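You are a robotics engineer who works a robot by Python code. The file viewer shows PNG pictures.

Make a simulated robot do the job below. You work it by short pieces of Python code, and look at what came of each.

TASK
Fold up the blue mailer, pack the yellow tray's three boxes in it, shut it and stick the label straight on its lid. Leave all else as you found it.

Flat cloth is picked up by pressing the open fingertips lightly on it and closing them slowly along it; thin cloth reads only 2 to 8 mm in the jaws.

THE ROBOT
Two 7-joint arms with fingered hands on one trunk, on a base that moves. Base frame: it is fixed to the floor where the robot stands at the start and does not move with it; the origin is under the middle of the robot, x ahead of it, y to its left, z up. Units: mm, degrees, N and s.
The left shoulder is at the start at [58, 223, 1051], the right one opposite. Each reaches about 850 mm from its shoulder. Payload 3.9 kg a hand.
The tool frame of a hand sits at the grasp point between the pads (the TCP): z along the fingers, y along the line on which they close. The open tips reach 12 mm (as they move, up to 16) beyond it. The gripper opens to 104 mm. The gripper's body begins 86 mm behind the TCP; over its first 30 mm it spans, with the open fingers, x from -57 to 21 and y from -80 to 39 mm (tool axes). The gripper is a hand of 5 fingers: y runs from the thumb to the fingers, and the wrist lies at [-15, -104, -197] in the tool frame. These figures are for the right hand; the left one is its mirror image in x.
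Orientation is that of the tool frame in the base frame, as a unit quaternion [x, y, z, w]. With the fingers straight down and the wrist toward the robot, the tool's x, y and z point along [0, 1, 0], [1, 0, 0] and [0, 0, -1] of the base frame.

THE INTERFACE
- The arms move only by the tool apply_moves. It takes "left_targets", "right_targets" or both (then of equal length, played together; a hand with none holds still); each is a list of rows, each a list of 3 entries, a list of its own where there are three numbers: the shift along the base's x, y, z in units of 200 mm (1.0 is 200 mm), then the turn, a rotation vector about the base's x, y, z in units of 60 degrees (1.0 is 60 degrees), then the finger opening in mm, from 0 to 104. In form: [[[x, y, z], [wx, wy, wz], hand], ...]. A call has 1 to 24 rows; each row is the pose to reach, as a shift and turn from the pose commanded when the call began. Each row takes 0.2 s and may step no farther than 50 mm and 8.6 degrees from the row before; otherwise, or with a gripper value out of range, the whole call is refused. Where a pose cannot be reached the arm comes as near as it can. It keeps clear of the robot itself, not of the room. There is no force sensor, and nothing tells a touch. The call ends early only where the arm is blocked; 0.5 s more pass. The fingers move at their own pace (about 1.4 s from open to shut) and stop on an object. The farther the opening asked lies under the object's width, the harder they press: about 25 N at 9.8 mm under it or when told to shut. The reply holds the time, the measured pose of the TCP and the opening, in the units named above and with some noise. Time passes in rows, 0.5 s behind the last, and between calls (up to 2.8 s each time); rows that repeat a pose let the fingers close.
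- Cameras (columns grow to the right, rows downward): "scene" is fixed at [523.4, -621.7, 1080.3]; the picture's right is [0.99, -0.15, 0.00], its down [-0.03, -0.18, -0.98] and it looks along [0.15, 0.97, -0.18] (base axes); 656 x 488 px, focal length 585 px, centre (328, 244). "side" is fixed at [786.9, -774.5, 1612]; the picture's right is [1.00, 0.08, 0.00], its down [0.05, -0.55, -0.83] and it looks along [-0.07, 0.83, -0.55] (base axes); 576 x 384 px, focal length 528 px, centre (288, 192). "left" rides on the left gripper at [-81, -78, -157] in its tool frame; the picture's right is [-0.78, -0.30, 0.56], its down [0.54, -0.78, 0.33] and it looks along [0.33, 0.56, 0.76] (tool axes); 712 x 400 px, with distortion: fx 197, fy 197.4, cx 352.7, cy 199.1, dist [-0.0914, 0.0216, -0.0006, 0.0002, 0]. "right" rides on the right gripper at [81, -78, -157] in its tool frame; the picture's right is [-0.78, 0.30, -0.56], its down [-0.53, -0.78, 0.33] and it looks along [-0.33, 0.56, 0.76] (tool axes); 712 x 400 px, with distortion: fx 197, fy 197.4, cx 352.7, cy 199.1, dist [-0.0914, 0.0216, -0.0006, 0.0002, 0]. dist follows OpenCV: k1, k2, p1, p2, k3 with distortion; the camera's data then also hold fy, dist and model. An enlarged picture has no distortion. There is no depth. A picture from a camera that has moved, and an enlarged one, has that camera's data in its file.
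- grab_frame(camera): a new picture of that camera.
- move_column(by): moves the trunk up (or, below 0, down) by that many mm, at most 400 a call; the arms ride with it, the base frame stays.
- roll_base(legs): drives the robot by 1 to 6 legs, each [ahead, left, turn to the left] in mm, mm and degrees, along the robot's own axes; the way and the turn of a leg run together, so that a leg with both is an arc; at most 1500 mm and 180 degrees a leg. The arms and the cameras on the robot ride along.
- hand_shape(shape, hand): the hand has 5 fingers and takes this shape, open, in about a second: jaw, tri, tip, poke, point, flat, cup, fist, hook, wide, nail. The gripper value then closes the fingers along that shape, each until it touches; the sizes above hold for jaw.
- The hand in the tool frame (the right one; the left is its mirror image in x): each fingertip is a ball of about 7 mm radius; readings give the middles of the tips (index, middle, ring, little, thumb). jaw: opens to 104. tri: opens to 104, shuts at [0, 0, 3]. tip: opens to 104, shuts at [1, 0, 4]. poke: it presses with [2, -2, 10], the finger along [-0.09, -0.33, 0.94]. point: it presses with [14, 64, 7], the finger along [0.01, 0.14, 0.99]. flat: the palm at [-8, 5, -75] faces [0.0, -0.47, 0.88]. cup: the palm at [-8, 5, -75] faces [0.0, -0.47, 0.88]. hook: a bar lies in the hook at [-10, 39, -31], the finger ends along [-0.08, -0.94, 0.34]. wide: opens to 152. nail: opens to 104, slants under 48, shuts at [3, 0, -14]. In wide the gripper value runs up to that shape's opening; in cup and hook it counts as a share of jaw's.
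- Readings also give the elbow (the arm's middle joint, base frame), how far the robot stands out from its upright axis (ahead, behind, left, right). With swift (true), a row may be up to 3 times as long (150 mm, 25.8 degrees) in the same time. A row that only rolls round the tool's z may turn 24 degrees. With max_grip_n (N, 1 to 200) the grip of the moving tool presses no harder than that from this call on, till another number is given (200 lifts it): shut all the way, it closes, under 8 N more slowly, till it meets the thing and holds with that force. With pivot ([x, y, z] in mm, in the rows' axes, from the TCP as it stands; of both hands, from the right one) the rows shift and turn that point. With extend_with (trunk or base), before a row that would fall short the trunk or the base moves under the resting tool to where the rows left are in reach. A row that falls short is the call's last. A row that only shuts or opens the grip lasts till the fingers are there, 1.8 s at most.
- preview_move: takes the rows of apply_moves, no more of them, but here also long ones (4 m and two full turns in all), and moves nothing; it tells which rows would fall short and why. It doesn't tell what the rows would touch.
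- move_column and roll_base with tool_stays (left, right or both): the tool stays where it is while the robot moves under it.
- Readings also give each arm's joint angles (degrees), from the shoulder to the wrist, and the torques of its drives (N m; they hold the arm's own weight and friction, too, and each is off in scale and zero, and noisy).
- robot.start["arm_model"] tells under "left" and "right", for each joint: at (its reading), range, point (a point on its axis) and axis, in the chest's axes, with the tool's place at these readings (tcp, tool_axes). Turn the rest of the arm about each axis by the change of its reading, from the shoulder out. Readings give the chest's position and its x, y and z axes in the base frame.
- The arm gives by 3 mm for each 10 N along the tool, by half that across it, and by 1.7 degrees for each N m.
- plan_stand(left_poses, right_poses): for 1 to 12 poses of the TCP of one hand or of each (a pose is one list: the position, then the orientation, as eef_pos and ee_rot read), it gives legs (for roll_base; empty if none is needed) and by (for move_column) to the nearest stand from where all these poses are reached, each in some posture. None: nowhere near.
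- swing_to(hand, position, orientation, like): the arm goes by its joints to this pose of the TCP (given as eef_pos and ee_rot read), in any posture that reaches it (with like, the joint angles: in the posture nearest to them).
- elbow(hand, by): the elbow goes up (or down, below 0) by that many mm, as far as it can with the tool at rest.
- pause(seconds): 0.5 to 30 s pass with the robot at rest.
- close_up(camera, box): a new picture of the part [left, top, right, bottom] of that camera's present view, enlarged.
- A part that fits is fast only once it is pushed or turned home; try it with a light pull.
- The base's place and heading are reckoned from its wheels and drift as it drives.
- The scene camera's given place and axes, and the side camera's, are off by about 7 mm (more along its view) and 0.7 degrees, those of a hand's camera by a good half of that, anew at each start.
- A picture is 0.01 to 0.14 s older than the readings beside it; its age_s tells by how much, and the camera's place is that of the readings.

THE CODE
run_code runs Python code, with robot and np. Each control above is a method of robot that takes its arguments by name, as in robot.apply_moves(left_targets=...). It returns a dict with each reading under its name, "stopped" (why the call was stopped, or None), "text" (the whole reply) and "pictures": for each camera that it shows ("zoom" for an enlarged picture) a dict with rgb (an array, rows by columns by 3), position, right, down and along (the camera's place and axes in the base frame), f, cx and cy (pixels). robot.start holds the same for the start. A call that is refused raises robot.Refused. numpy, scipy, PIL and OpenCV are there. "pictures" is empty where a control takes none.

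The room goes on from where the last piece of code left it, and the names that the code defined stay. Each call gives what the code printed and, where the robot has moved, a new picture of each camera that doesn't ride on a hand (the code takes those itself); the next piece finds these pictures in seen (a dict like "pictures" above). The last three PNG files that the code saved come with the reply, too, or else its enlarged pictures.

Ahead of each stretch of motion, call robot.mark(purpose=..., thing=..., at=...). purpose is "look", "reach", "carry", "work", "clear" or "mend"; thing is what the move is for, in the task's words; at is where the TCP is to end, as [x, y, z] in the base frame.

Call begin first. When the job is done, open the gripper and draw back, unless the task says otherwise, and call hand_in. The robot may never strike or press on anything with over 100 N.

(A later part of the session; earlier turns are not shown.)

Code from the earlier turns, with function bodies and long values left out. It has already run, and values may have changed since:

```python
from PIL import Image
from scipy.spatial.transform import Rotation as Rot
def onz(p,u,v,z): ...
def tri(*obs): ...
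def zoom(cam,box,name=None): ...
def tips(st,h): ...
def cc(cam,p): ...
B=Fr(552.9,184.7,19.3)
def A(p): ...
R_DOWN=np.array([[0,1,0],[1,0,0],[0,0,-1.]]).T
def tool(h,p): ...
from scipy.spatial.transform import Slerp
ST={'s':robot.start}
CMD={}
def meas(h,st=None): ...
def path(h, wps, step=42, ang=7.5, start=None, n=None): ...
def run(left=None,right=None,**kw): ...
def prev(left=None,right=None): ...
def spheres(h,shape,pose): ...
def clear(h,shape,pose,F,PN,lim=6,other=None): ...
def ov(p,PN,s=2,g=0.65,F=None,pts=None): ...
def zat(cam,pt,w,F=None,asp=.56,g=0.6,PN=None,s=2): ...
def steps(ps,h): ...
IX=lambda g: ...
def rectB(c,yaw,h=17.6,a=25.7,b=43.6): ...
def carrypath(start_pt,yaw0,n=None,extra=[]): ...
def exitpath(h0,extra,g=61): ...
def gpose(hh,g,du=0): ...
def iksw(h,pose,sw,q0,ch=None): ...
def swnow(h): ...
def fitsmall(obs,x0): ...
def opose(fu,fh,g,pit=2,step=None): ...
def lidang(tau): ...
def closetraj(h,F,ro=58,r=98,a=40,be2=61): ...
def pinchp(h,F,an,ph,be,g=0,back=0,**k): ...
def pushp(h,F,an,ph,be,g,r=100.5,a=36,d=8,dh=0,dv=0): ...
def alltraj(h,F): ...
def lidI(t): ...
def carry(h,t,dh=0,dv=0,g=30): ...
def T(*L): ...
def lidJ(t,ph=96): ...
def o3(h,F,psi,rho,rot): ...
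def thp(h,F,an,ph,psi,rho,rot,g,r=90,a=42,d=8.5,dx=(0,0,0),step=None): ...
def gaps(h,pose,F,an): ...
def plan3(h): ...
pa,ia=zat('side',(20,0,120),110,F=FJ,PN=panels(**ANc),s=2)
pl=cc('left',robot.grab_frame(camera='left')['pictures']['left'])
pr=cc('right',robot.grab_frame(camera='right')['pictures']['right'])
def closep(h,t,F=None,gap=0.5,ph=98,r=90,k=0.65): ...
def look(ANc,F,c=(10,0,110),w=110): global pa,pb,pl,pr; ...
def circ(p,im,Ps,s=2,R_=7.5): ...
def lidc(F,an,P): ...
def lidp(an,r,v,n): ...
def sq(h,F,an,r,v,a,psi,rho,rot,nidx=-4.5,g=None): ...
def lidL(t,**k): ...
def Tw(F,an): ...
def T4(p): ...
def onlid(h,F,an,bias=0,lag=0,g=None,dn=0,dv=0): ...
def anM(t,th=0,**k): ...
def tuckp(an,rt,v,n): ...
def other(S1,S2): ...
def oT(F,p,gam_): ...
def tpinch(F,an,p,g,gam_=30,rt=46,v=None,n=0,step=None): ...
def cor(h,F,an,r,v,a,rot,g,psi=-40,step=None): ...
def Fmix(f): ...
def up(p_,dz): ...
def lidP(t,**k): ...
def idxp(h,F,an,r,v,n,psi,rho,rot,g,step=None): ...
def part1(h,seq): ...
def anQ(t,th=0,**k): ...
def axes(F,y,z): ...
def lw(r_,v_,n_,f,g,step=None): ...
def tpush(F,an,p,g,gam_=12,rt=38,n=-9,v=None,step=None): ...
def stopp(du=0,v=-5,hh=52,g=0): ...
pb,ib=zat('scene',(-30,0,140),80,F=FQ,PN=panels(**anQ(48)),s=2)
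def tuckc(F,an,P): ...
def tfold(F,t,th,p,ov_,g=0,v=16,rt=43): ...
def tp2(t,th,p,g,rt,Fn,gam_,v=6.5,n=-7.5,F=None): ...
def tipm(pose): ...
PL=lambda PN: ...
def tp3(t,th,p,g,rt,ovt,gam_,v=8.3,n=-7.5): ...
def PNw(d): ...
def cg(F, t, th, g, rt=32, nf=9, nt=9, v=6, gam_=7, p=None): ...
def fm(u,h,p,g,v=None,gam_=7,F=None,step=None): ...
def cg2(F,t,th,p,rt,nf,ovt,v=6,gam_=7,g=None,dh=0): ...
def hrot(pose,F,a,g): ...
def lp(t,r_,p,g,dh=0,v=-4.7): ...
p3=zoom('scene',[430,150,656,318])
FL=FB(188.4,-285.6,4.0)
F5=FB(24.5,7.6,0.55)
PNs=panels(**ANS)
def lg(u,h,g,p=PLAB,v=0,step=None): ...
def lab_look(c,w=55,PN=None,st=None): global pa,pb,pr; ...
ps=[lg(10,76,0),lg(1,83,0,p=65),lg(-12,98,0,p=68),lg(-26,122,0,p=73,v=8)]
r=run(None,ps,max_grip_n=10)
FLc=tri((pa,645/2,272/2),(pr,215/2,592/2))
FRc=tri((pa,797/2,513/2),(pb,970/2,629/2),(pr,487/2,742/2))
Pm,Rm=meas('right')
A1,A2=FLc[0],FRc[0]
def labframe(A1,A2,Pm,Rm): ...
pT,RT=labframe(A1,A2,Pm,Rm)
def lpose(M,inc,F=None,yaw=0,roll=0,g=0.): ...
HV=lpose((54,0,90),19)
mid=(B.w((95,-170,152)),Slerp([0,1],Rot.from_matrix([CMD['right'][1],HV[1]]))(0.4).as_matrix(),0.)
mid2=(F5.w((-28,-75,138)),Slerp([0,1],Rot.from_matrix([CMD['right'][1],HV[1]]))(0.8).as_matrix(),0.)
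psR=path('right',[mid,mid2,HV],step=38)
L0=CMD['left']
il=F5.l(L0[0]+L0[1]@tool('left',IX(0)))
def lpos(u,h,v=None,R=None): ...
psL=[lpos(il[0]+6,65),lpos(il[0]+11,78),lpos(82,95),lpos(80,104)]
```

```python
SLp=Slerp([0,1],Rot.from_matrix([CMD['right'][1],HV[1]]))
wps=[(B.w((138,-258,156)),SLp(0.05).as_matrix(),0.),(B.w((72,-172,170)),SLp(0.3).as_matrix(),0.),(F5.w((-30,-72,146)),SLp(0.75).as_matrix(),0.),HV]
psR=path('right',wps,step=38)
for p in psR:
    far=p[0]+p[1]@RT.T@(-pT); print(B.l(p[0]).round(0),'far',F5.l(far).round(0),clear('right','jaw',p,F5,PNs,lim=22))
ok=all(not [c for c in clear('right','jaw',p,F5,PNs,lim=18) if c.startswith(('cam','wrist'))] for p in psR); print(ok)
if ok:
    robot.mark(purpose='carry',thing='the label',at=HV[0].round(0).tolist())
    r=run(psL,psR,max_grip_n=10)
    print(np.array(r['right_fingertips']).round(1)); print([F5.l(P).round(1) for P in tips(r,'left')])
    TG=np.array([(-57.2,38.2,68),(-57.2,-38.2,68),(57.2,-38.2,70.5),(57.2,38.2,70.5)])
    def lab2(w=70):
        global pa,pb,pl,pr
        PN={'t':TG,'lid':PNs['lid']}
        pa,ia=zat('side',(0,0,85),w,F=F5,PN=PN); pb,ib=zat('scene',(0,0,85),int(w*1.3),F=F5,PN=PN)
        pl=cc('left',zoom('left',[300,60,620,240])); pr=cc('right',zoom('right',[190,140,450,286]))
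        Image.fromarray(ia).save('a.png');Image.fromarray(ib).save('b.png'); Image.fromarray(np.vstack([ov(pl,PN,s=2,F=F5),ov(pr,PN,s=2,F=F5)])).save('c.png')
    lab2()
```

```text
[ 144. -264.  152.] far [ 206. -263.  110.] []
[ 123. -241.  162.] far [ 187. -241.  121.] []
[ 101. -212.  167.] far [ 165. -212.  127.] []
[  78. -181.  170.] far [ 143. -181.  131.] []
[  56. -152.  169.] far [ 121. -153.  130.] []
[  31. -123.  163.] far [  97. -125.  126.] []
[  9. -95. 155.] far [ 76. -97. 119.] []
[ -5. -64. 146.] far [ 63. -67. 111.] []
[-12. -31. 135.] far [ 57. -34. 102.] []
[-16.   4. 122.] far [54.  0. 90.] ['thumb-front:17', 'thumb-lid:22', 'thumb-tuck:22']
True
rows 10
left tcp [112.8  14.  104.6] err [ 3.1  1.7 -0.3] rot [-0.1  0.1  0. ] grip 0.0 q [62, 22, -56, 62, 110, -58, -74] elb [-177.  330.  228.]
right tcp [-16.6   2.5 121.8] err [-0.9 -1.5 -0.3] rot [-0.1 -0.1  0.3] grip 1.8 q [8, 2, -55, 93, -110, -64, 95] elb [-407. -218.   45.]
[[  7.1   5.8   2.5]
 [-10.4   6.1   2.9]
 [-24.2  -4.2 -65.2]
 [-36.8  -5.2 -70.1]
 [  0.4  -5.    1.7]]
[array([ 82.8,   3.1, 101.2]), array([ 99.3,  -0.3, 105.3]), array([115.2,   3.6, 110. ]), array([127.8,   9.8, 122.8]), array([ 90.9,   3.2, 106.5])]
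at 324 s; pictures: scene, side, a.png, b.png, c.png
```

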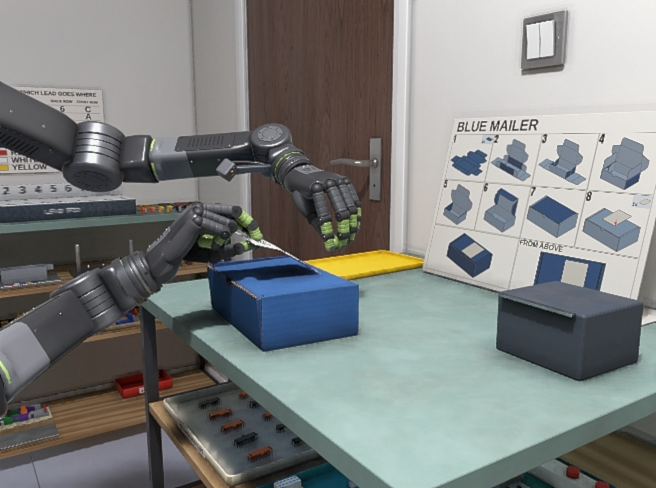

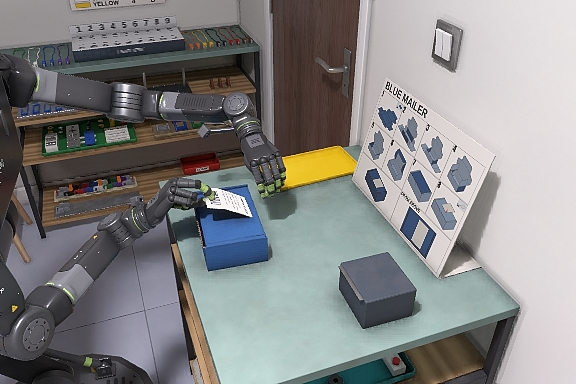

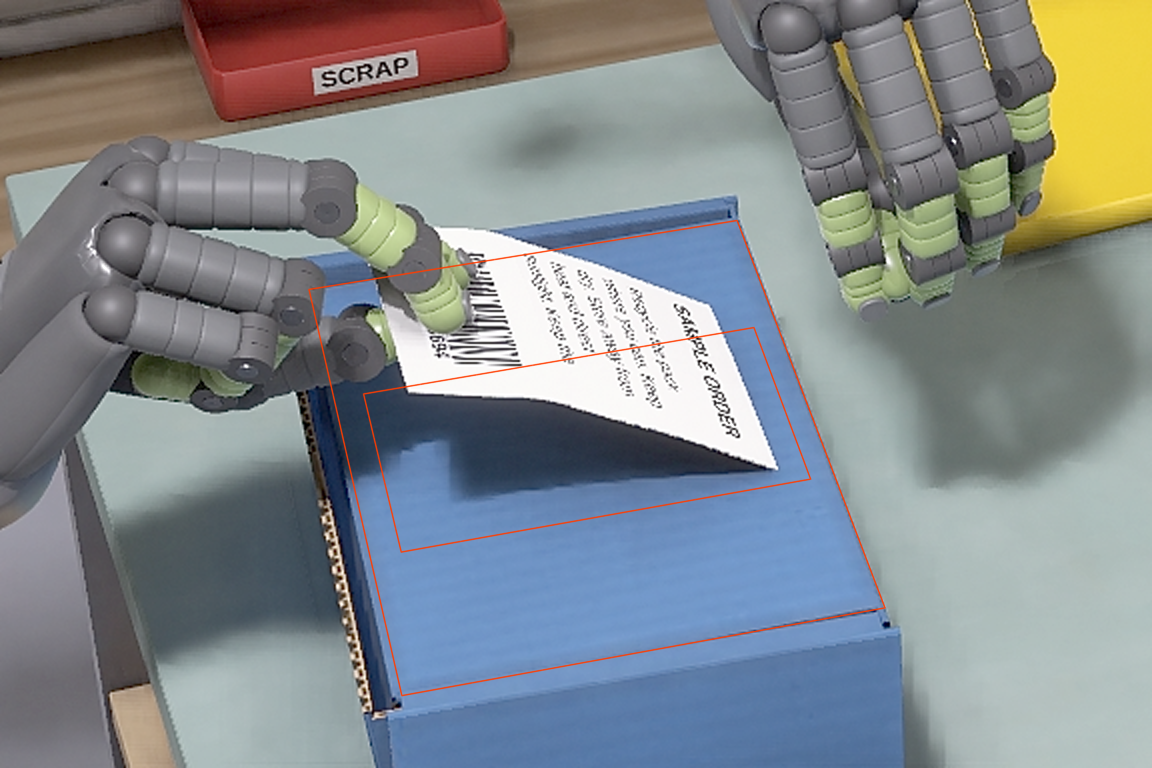

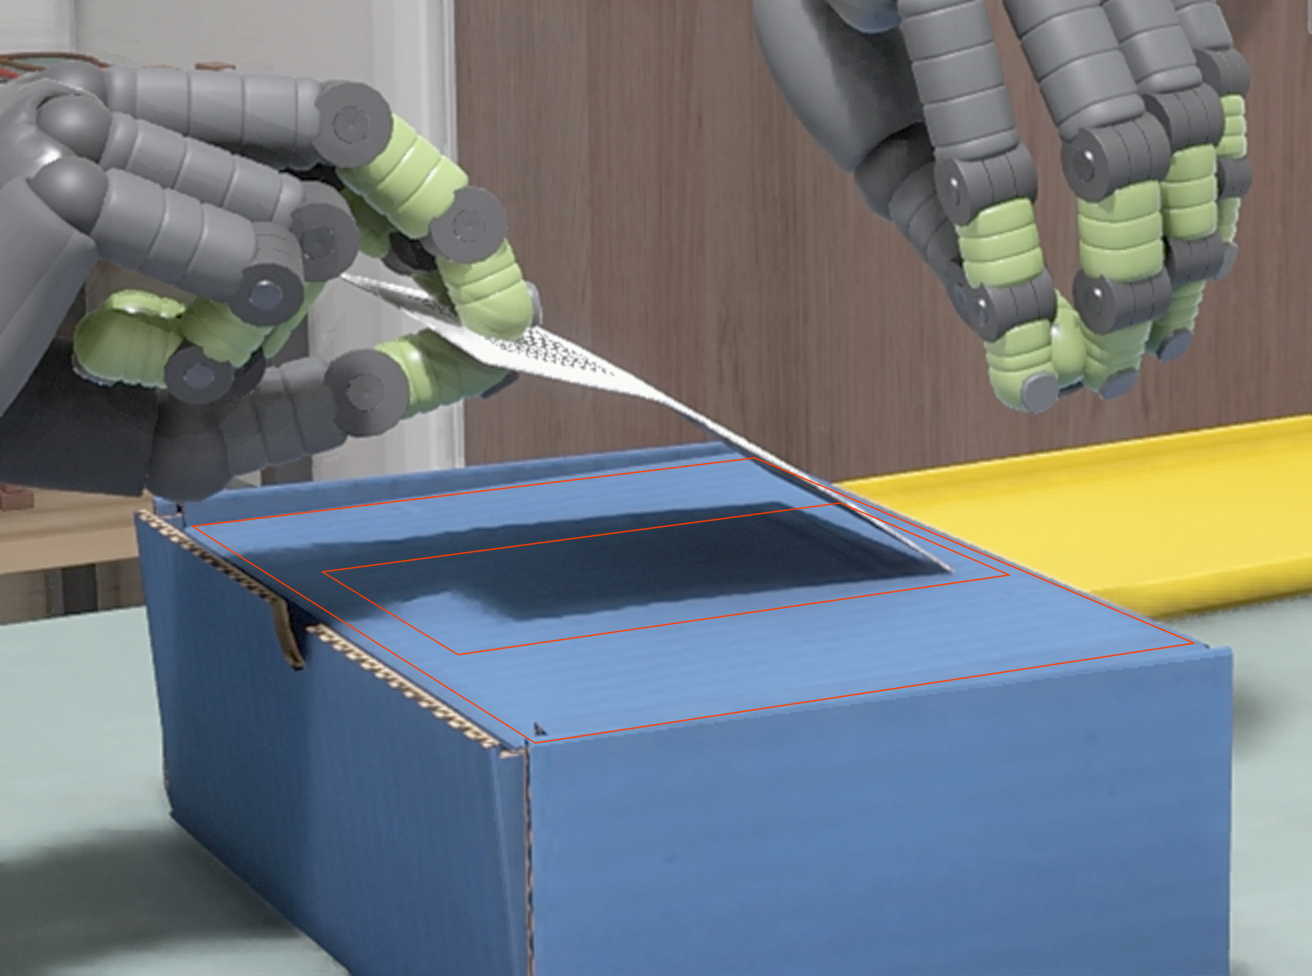

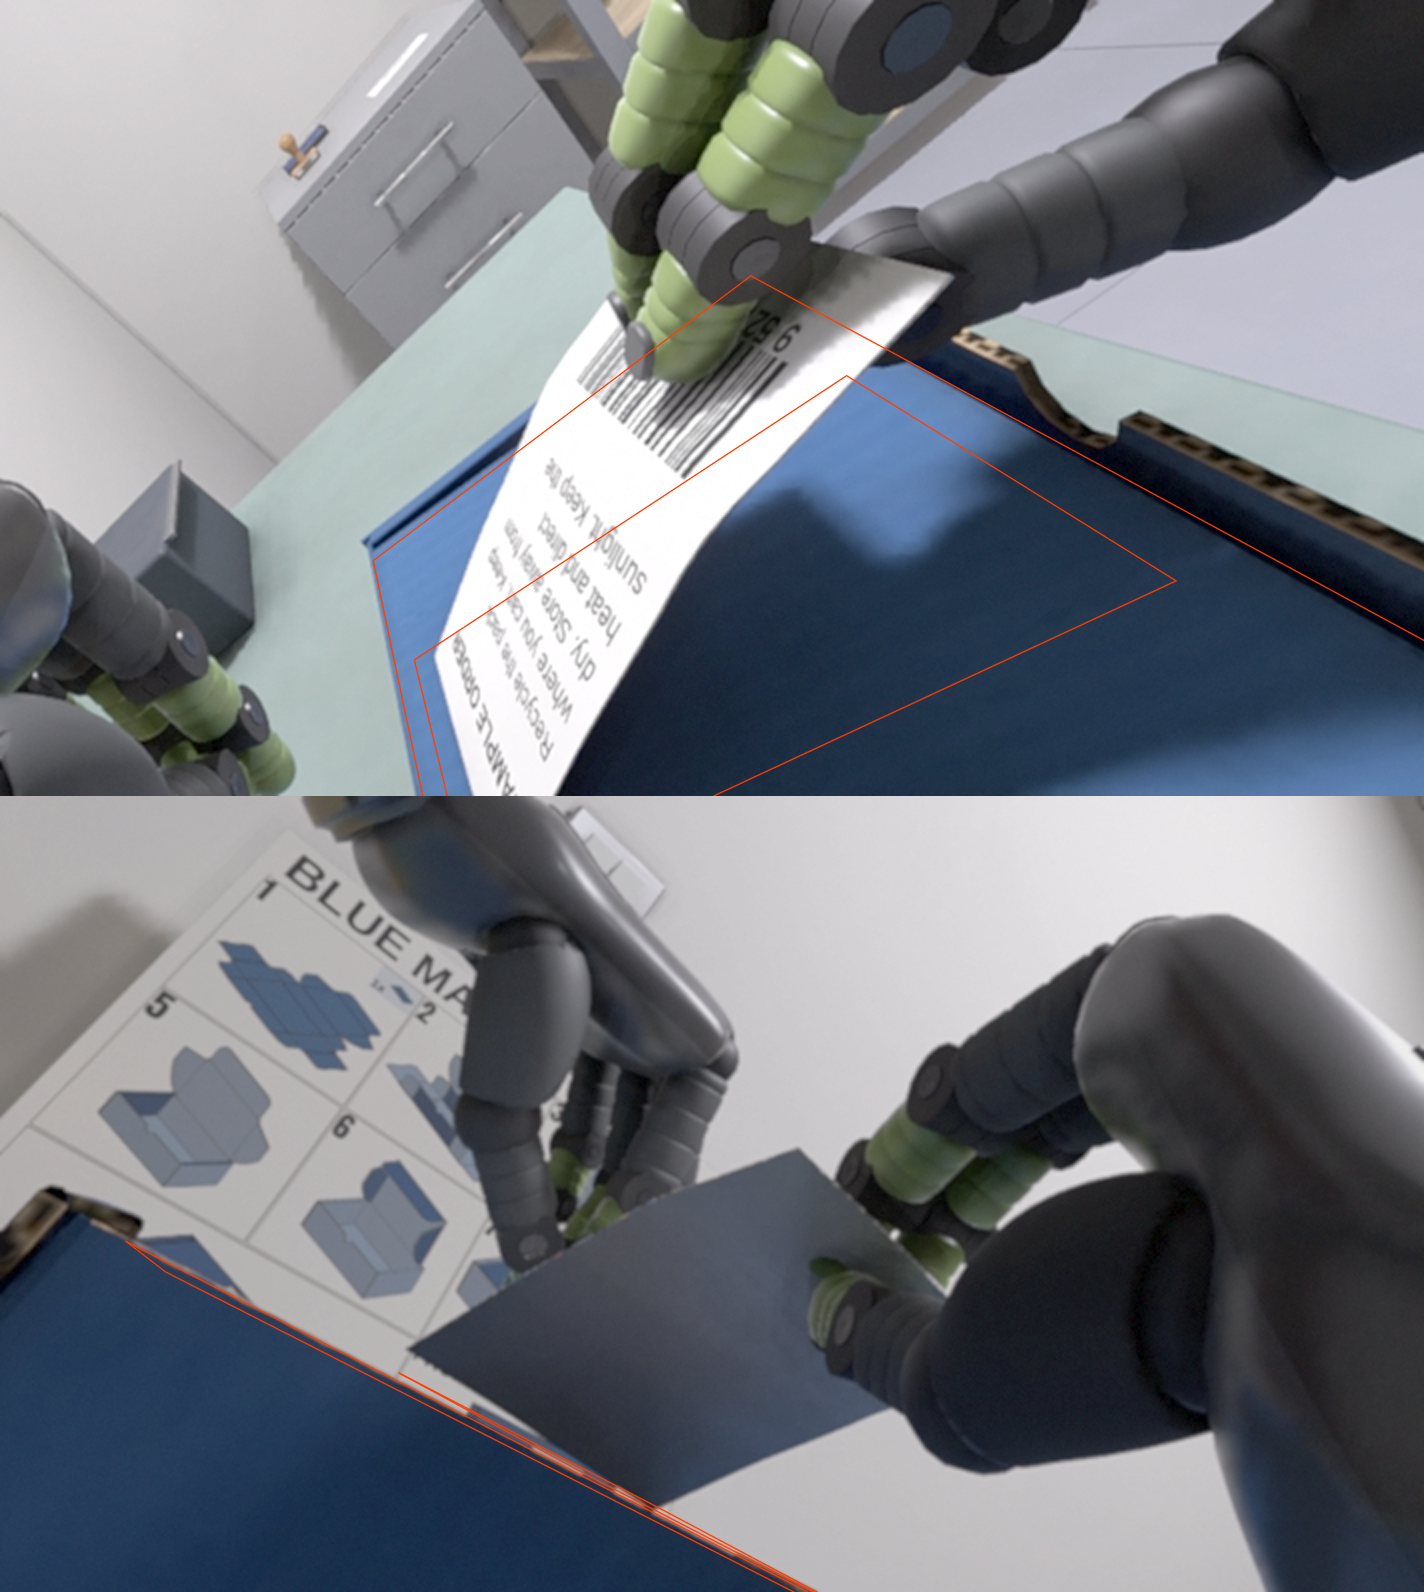

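```python
H0=pl['rgb'].shape[0]*2; print(H0)
C={'fl':tri((pa,709/2,304/2),(pr,408/2,(1348-H0)/2)),'fr':tri((pa,778/2,469/2),(pb,952/2,572/2)),'fr2':tri((pa,778/2,469/2),(pb,952/2,572/2),(pr,655/2,(1507-H0)/2)),'nr':tri((pa,408/2,393/2),(pb,487/2,362/2)),'nl':tri((pb,342/2,273/2),(pr,799/2,(1148-H0)/2),(pl,953/2,273/2))}
for k,v in C.items(): print(k,F5.l(v[0]).round(1),v[1])
print('fr on lid',F5.l(onz(pa,778/2,469/2,890.5)),F5.l(onz(pb,952/2,572/2,890.5)))
print([F5.l(P).round(1) for P in tips(ST['s'],'right')])
p1,i1=zat('side',(48,0,72),24,F=F5); p2,i2=zat('scene',(48,0,72),34,F=F5)
Image.fromarray(i1).save('a.png');Image.fromarray(i2).save('b.png')
p3=cc('left',zoom('left',[340,170,580,305])); Image.fromarray(ov(p3,{'t':TG},s=2,F=F5)).save('c.png')
```

```text
796
fl [45.4 43.1 76.2] [1.0, 1.0]
fr [ 49.4 -30.3  69.9] [0.6, 0.6]
fr2 [ 48.6 -32.4  70.5] [1.0, 0.7, 0.8]
nr [-51.2 -41.4 122.3] [0.1, 0.1]
nl [-52.9  33.  128.3] [0.1, 0.1, 0.1]
fr on lid [ 49.6 -31.8  70.5] [ 48.3 -31.5  70.5]
[array([-36.3,   1.8, 126.8]), array([-39.2, -15.5, 127.6]), array([-109.4,  -15.9,  129.9]), array([-116.7,  -27.3,  130.2]), array([-40.3,  -4.6, 116.6])]
Traceback (most recent call last):
  File "code262", line 7, in <module>
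    p1,i1=zat('side',(48,0,72),24,F=F5); p2,i2=zat('scene',(48,0,72),34,F=F5)
          ~~~^^^^^^^^^^^^^^^^^^^^^^^^^^
  File "code100", line 3, in zat
    p=cc(cam,robot.grab_frame(camera=cam)['pictures'][cam]); c=proj(p,F.w(pt)); asp=p['rgb'].shape[0]/p['rgb'].shape[1]
  File "code10", line 2, in cc
    def cc(cam,p): return corr(p,C[cam])
                                 ~^^^^^
KeyError: 'side'
at 324 s; pictures: none, as the robot has not moved
```

```python
LC=C
def Mof(p):
    M=np.array([p['right'],p['down'],p['along']]).T; U,_,Vt=np.linalg.svd(M); return U@Vt
raw={'side':zoom('side',[160,160,300,253]),'scene':zoom('scene',[180,190,362,325]),'left':zoom('left',[300,60,620,240]),'right':zoom('right',[190,140,450,286])}
C={}
for cam,pc in(('side',pa),('scene',pb),('left',pl),('right',pr)):
    M=Mof(raw[cam]); g=robot.grab_frame(camera=cam)['pictures'][cam]
    C[cam]=np.r_[Rot.from_matrix(M.T@Mof(pc)).as_rotvec(),M.T@(np.array(pc['position'])-raw[cam]['position'])]
    print(cam,np.degrees(C[cam][:3]).round(3),C[cam][3:].round(2),'zoom vs frame axes',round(np.degrees(Rot.from_matrix(M.T@Mof(g)).magnitude()),3))
p1,i1=zat('side',(48,0,72),24,F=F5); p2,i2=zat('scene',(48,0,72),34,F=F5)
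Image.fromarray(i1).save('a.png');Image.fromarray(i2).save('b.png')
p3=cc('left',zoom('left',[340,170,580,305])); Image.fromarray(ov(p3,{'t':TG},s=2,F=F5)).save('c.png')
```

```text
side [-0.4  0.3 -0. ] [-1.2 -3.6 -4.4] zoom vs frame axes 0.0
scene [ 0.4 -0.6 -0.1] [3.  1.6 8.9] zoom vs frame axes 0.0
left [ 0.4 -0.  -0. ] [-5.2 -0.7  1.1] zoom vs frame axes 0.0
right [0.2 0.4 0. ] [ 2.8  2.4 -4.9] zoom vs frame axes 0.0
at 324 s; pictures: a.png, b.png, c.png
```

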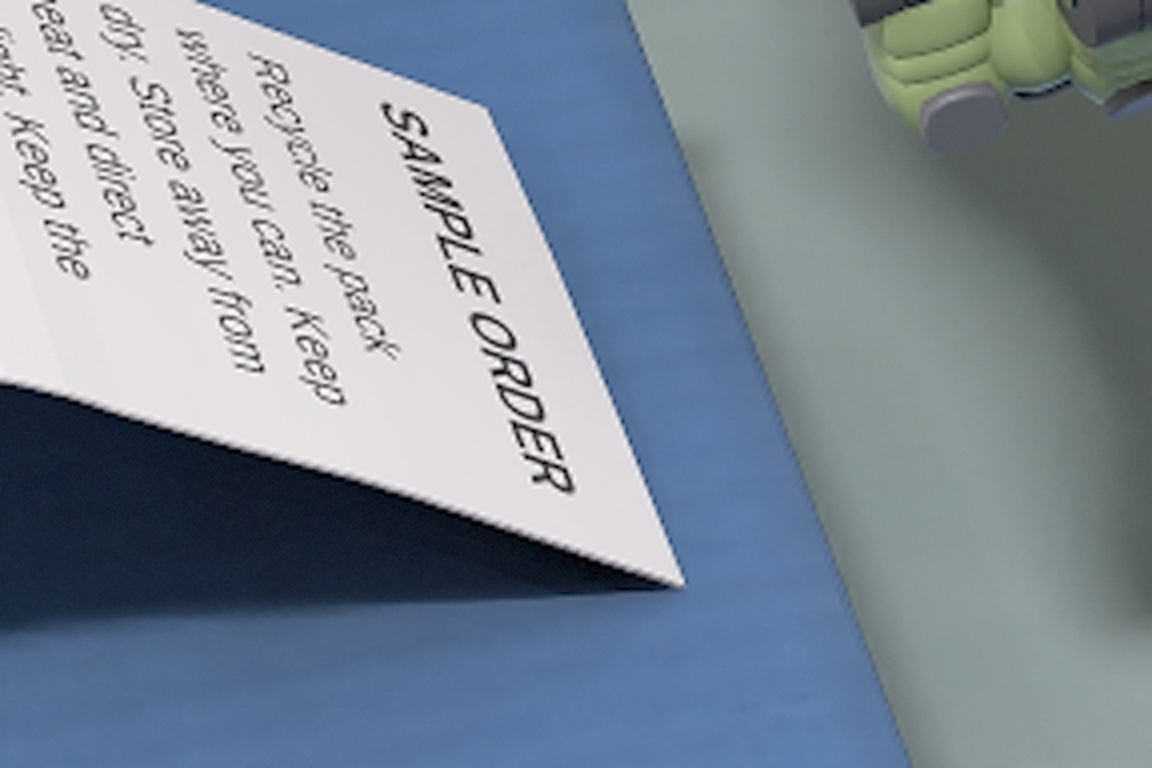

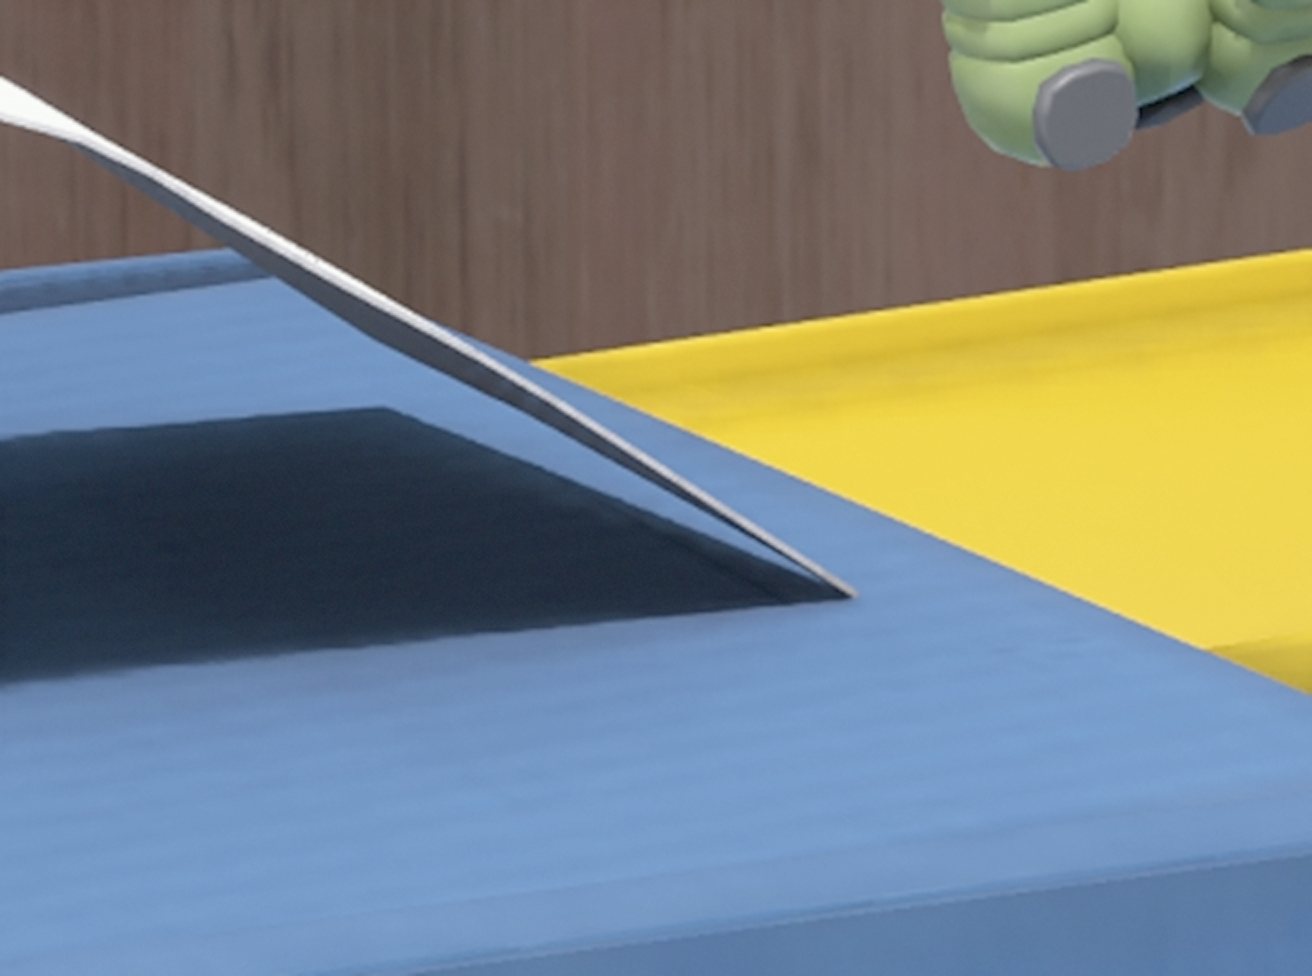

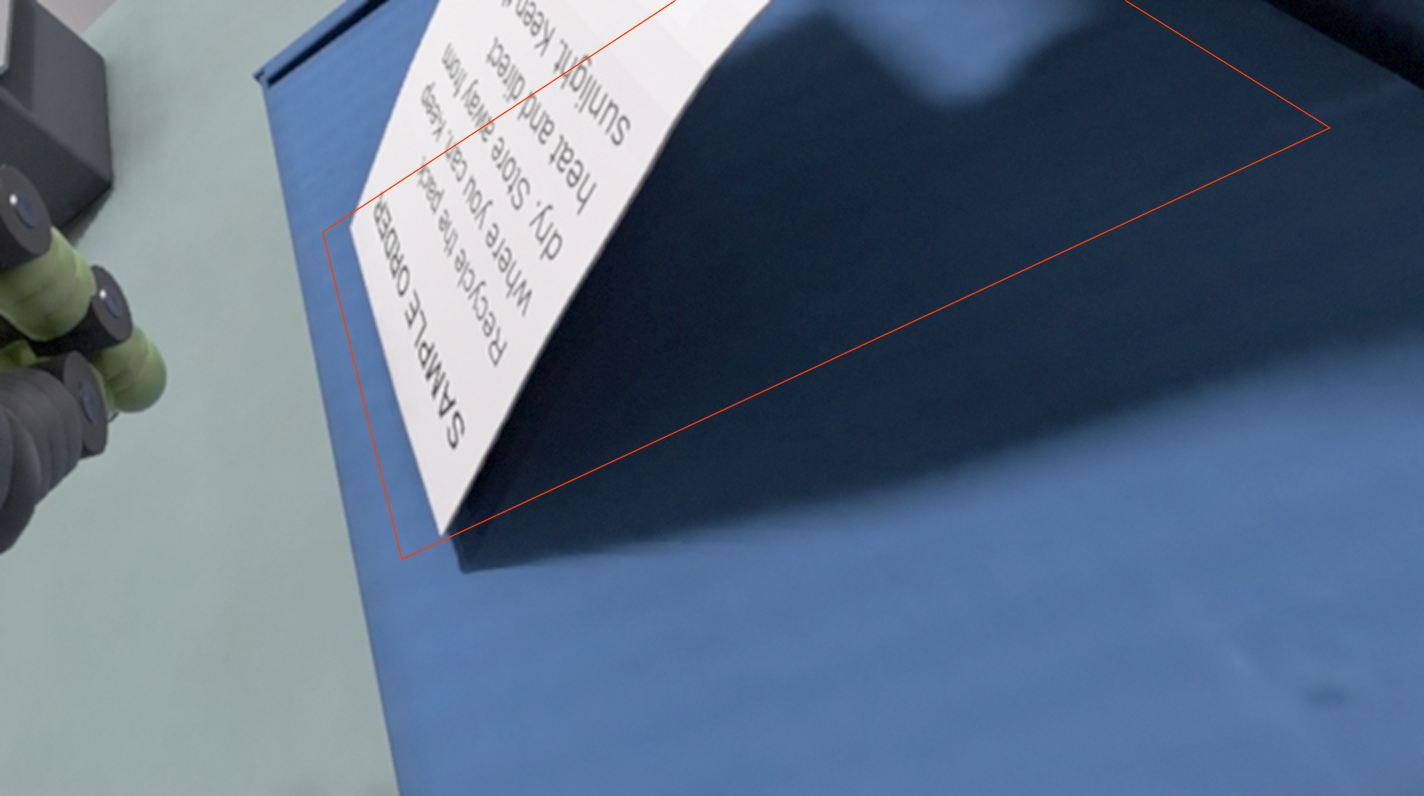

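```python
def labfit(fl,fr,nl,nr):
    ey=(fl-fr)+(nl-nr); ex=(fl-nl)+(fr-nr); ex/=np.linalg.norm(ex); ey/=np.linalg.norm(ey)
    U,_,Vt=np.linalg.svd(np.c_[ex,ey,np.cross(ex,ey)]); RL=U@Vt; M=(fl+fr)/2
    print('M',F5.l(M).round(1),'yaw,inc,roll',Rot.from_matrix(F5.R.T@RL).as_euler('ZYX',degrees=True).round(1)); return M,RL
fr_=F5.w((49,-31.7,70.7)); M,RL=labfit(LC['fl'][0],fr_,LC['nl'][0],LC['nr'][0])
pT,RT=RL.T@(CMD['right'][0]-M),RL.T@CMD['right'][1]
inc0=27.5
ps=[lpose((50,3.5,76.5),inc0-1,yaw=3,roll=2.5),lpose((56,0,75),inc0-1.5)]
print([F5.l(p[0]).round(1) for p in ps],steps(ps,'right'),[clear('right','jaw',p,F5,PNs,lim=15) for p in ps])
robot.mark(purpose='carry',thing='the label',at=ps[-1][0].round(0).tolist())
r=run(None,ps,max_grip_n=10)
lab2()
```

```text
M [47.2  5.7 73.5] yaw,inc,roll [ 5.  27.5  5.3]
[array([-38.5,  -2.2, 123.6]), array([-33.1,  -1. , 121.3])] (np.float64(6.007570000573189), np.float64(2.9773147706985816)) [[], ['thumb-front:11']]
rows 2
right tcp [ -7.9   6.5 119.6] err [ 0.7  0.2 -1.7] rot [-0.1 -0.4  0.1] grip 1.4 q [10, 1, -55, 89, -114, -67, 94] elb [-396. -218.   48.]
at 325 s; pictures: scene, side, a.png, b.png, c.png
```

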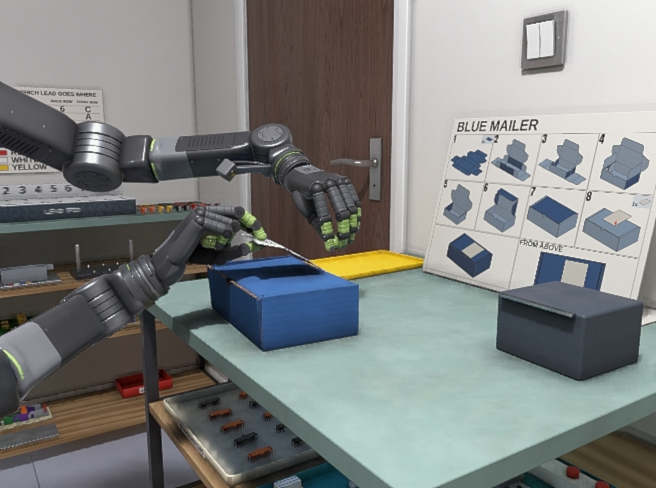

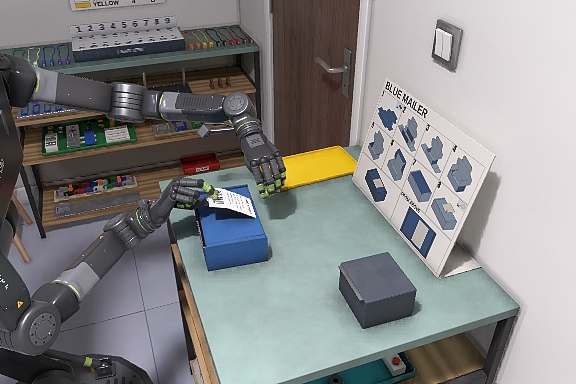

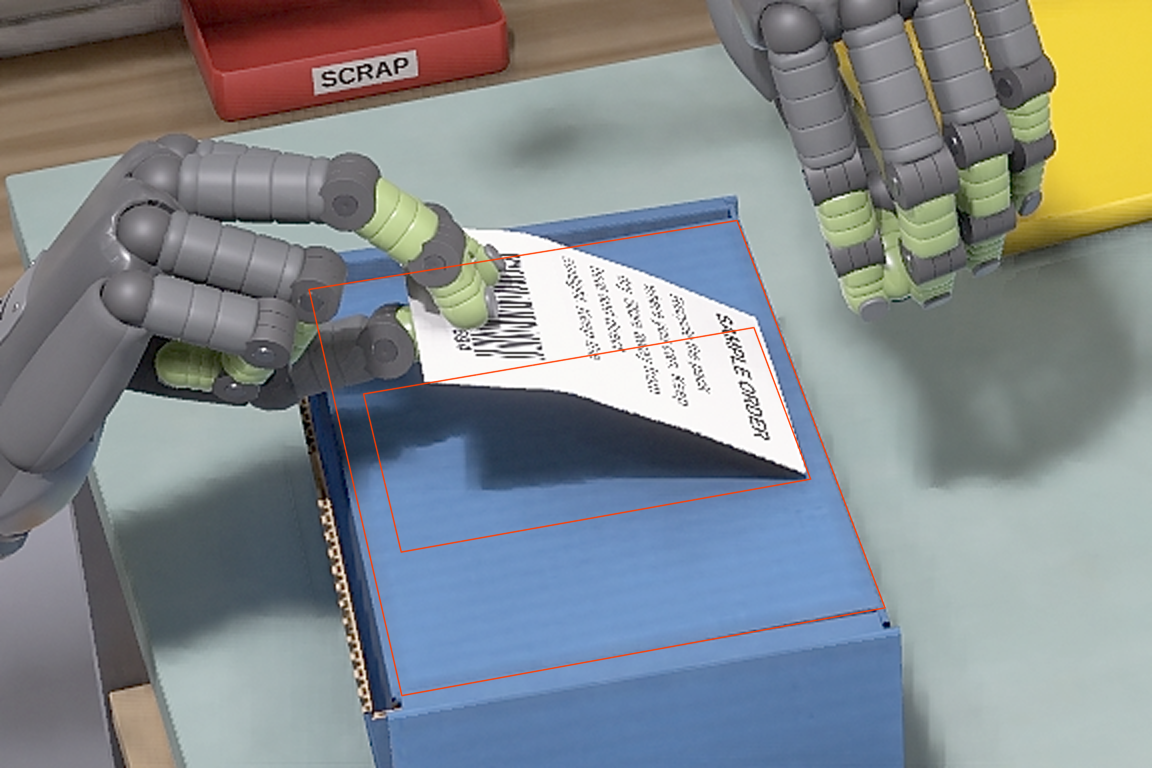

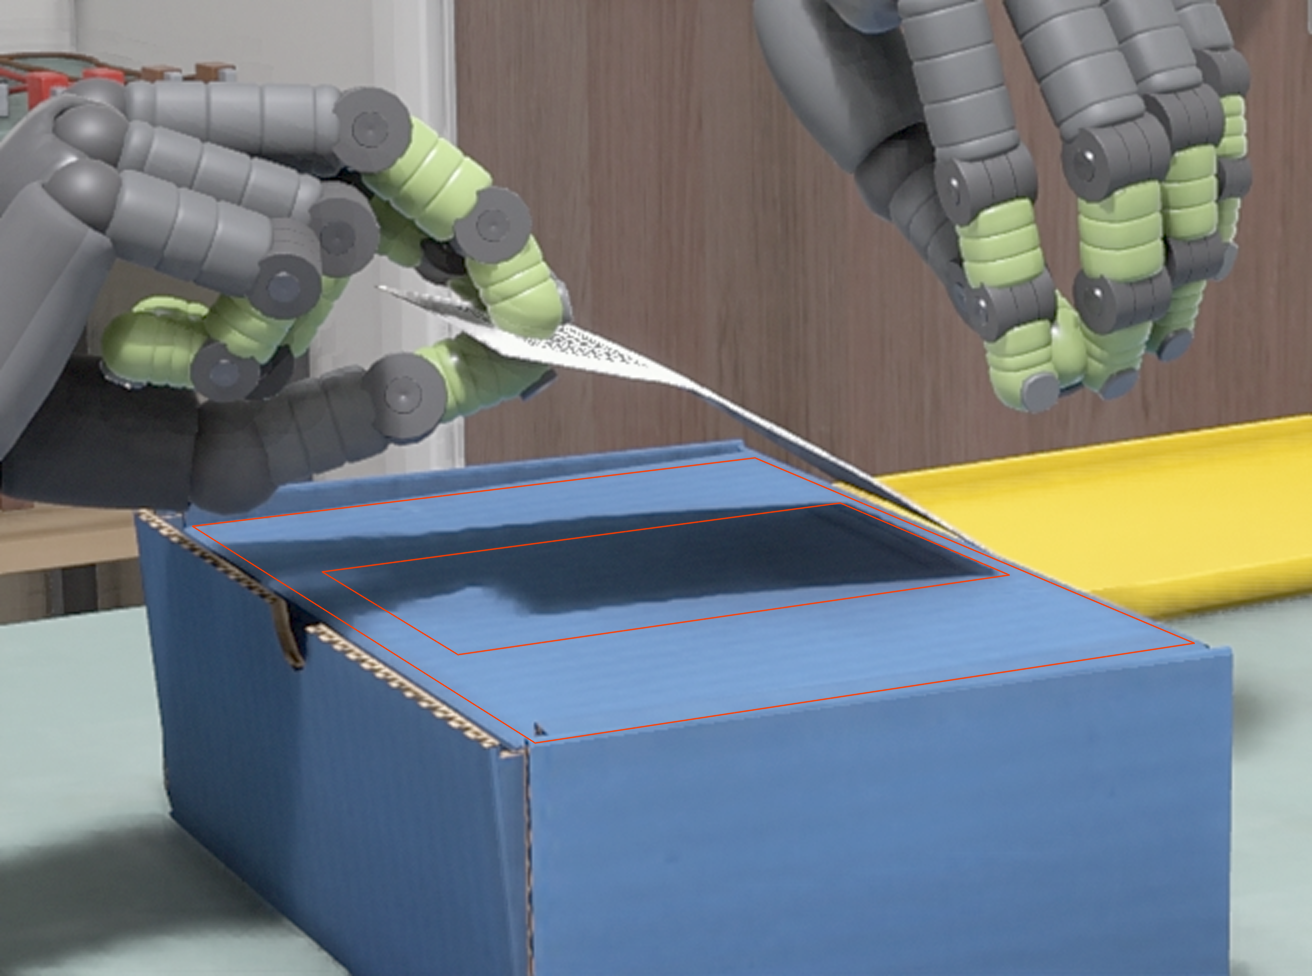

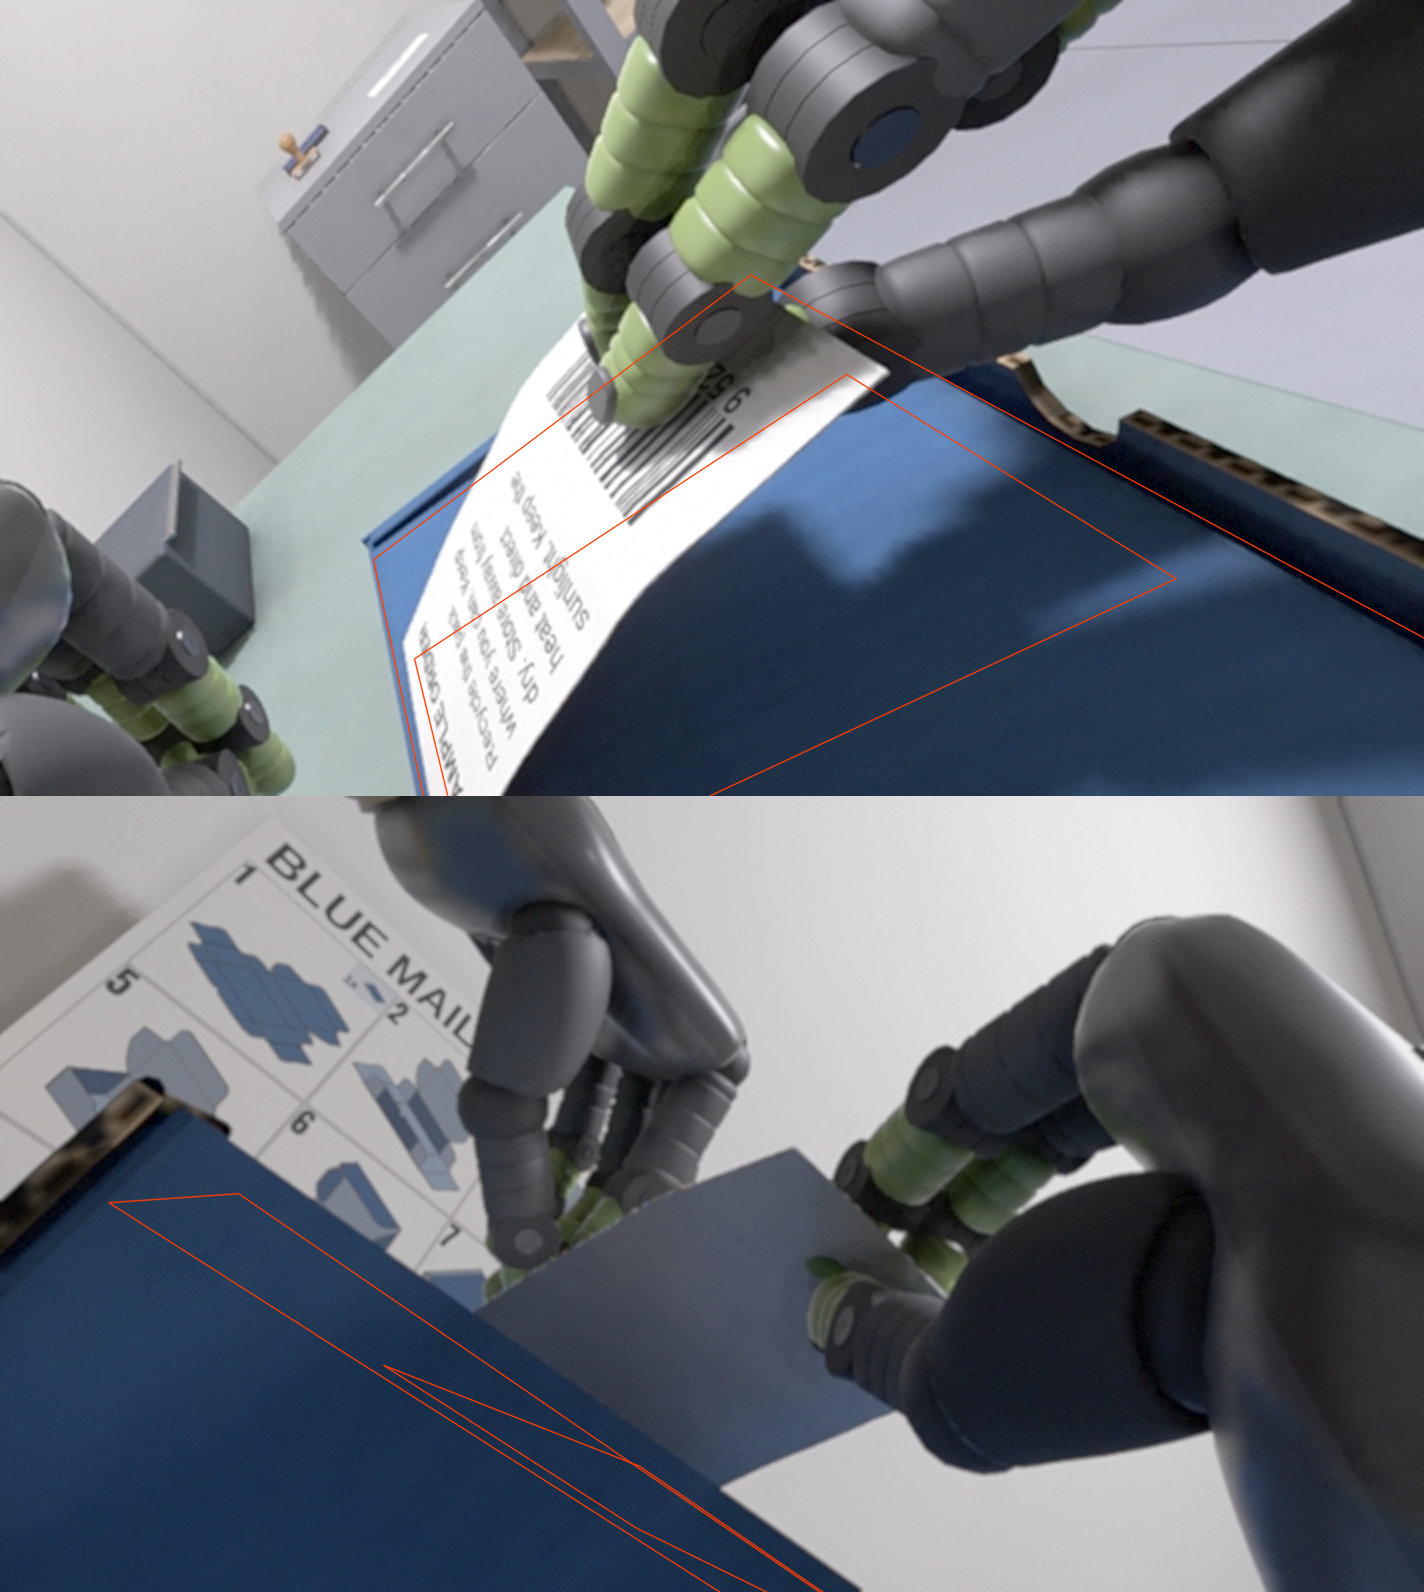

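```python
p3=cc('left',zoom('left',[340,170,580,305]))
p1,i1=zat('side',(52,0,72),24,F=F5,PN={'t':TG}); Image.fromarray(i1).save('a.png'); Image.fromarray(ov(p3,{'t':TG},s=2,F=F5)).save('b.png')
nr=tri((pa,424/2,382/2),(pb,503/2,355/2)); nl=tri((pb,377/2,287/2),(pr,795/2,(1147-796)/2),(pl,889/2,372/2))
print(F5.l(nr[0]),nr[1],F5.l(nl[0]),nl[1])
print('fr',F5.l(tri((pa,807/2,473/2),(pl,404/2,640/2))[0]), 'at h73',F5.l(onz(pa,807/2,473/2,893)),F5.l(onz(pa,757/2,316/2,893.5)))
R0=CMD['right']; print(F5.l(R0[0]), Rot.from_matrix(F5.R.T@R0[1]@R_DOWN.T).as_euler('YZX',degrees=True))
def lowp(u,h,dp,g=0.,dv=0): return (F5.w((u,F5.l(R0[0])[1]+dv,h)),F5.R@Rot.from_euler('y',dp,degrees=True).as_matrix()@F5.R.T@R0[1],g)
for a in[(-35,114,3),(-38,106,9),(-40,99,15),(-41.5,93,21),(-42,90,25)]:
    print(a,clear('right','jaw',lowp(*a),F5,PNs,lim=14))
```

```text
[-46.5 -37.7 122.5] [0.3, 0.3] [-43.5  36.9 124.5] [0.9, 0.5, 1.2]
fr [ 56.1 -41.4  74.9] at h73 [ 56.4 -39.   73. ] [58.7 38.9 73.5]
[-33.1  -1.  121.3] [-81.3   3.8 -14.7]
(-35, 114, 3) ['thumb-front:8', 'thumb-lid:13', 'thumb-tuck:13']
(-38, 106, 9) ['thumb-front:6', 'thumb-lid:10', 'thumb-tuck:10']
(-40, 99, 15) ['thumb-front:4', 'thumb-lid:7', 'thumb-tuck:7']
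(-41.5, 93, 21) ['thumb-front:2', 'thumb-lid:4', 'thumb-tuck:4']
(-42, 90, 25) ['thumb-front:1', 'thumb-lid:3', 'thumb-tuck:3']
at 325 s; pictures: a.png, b.png
```

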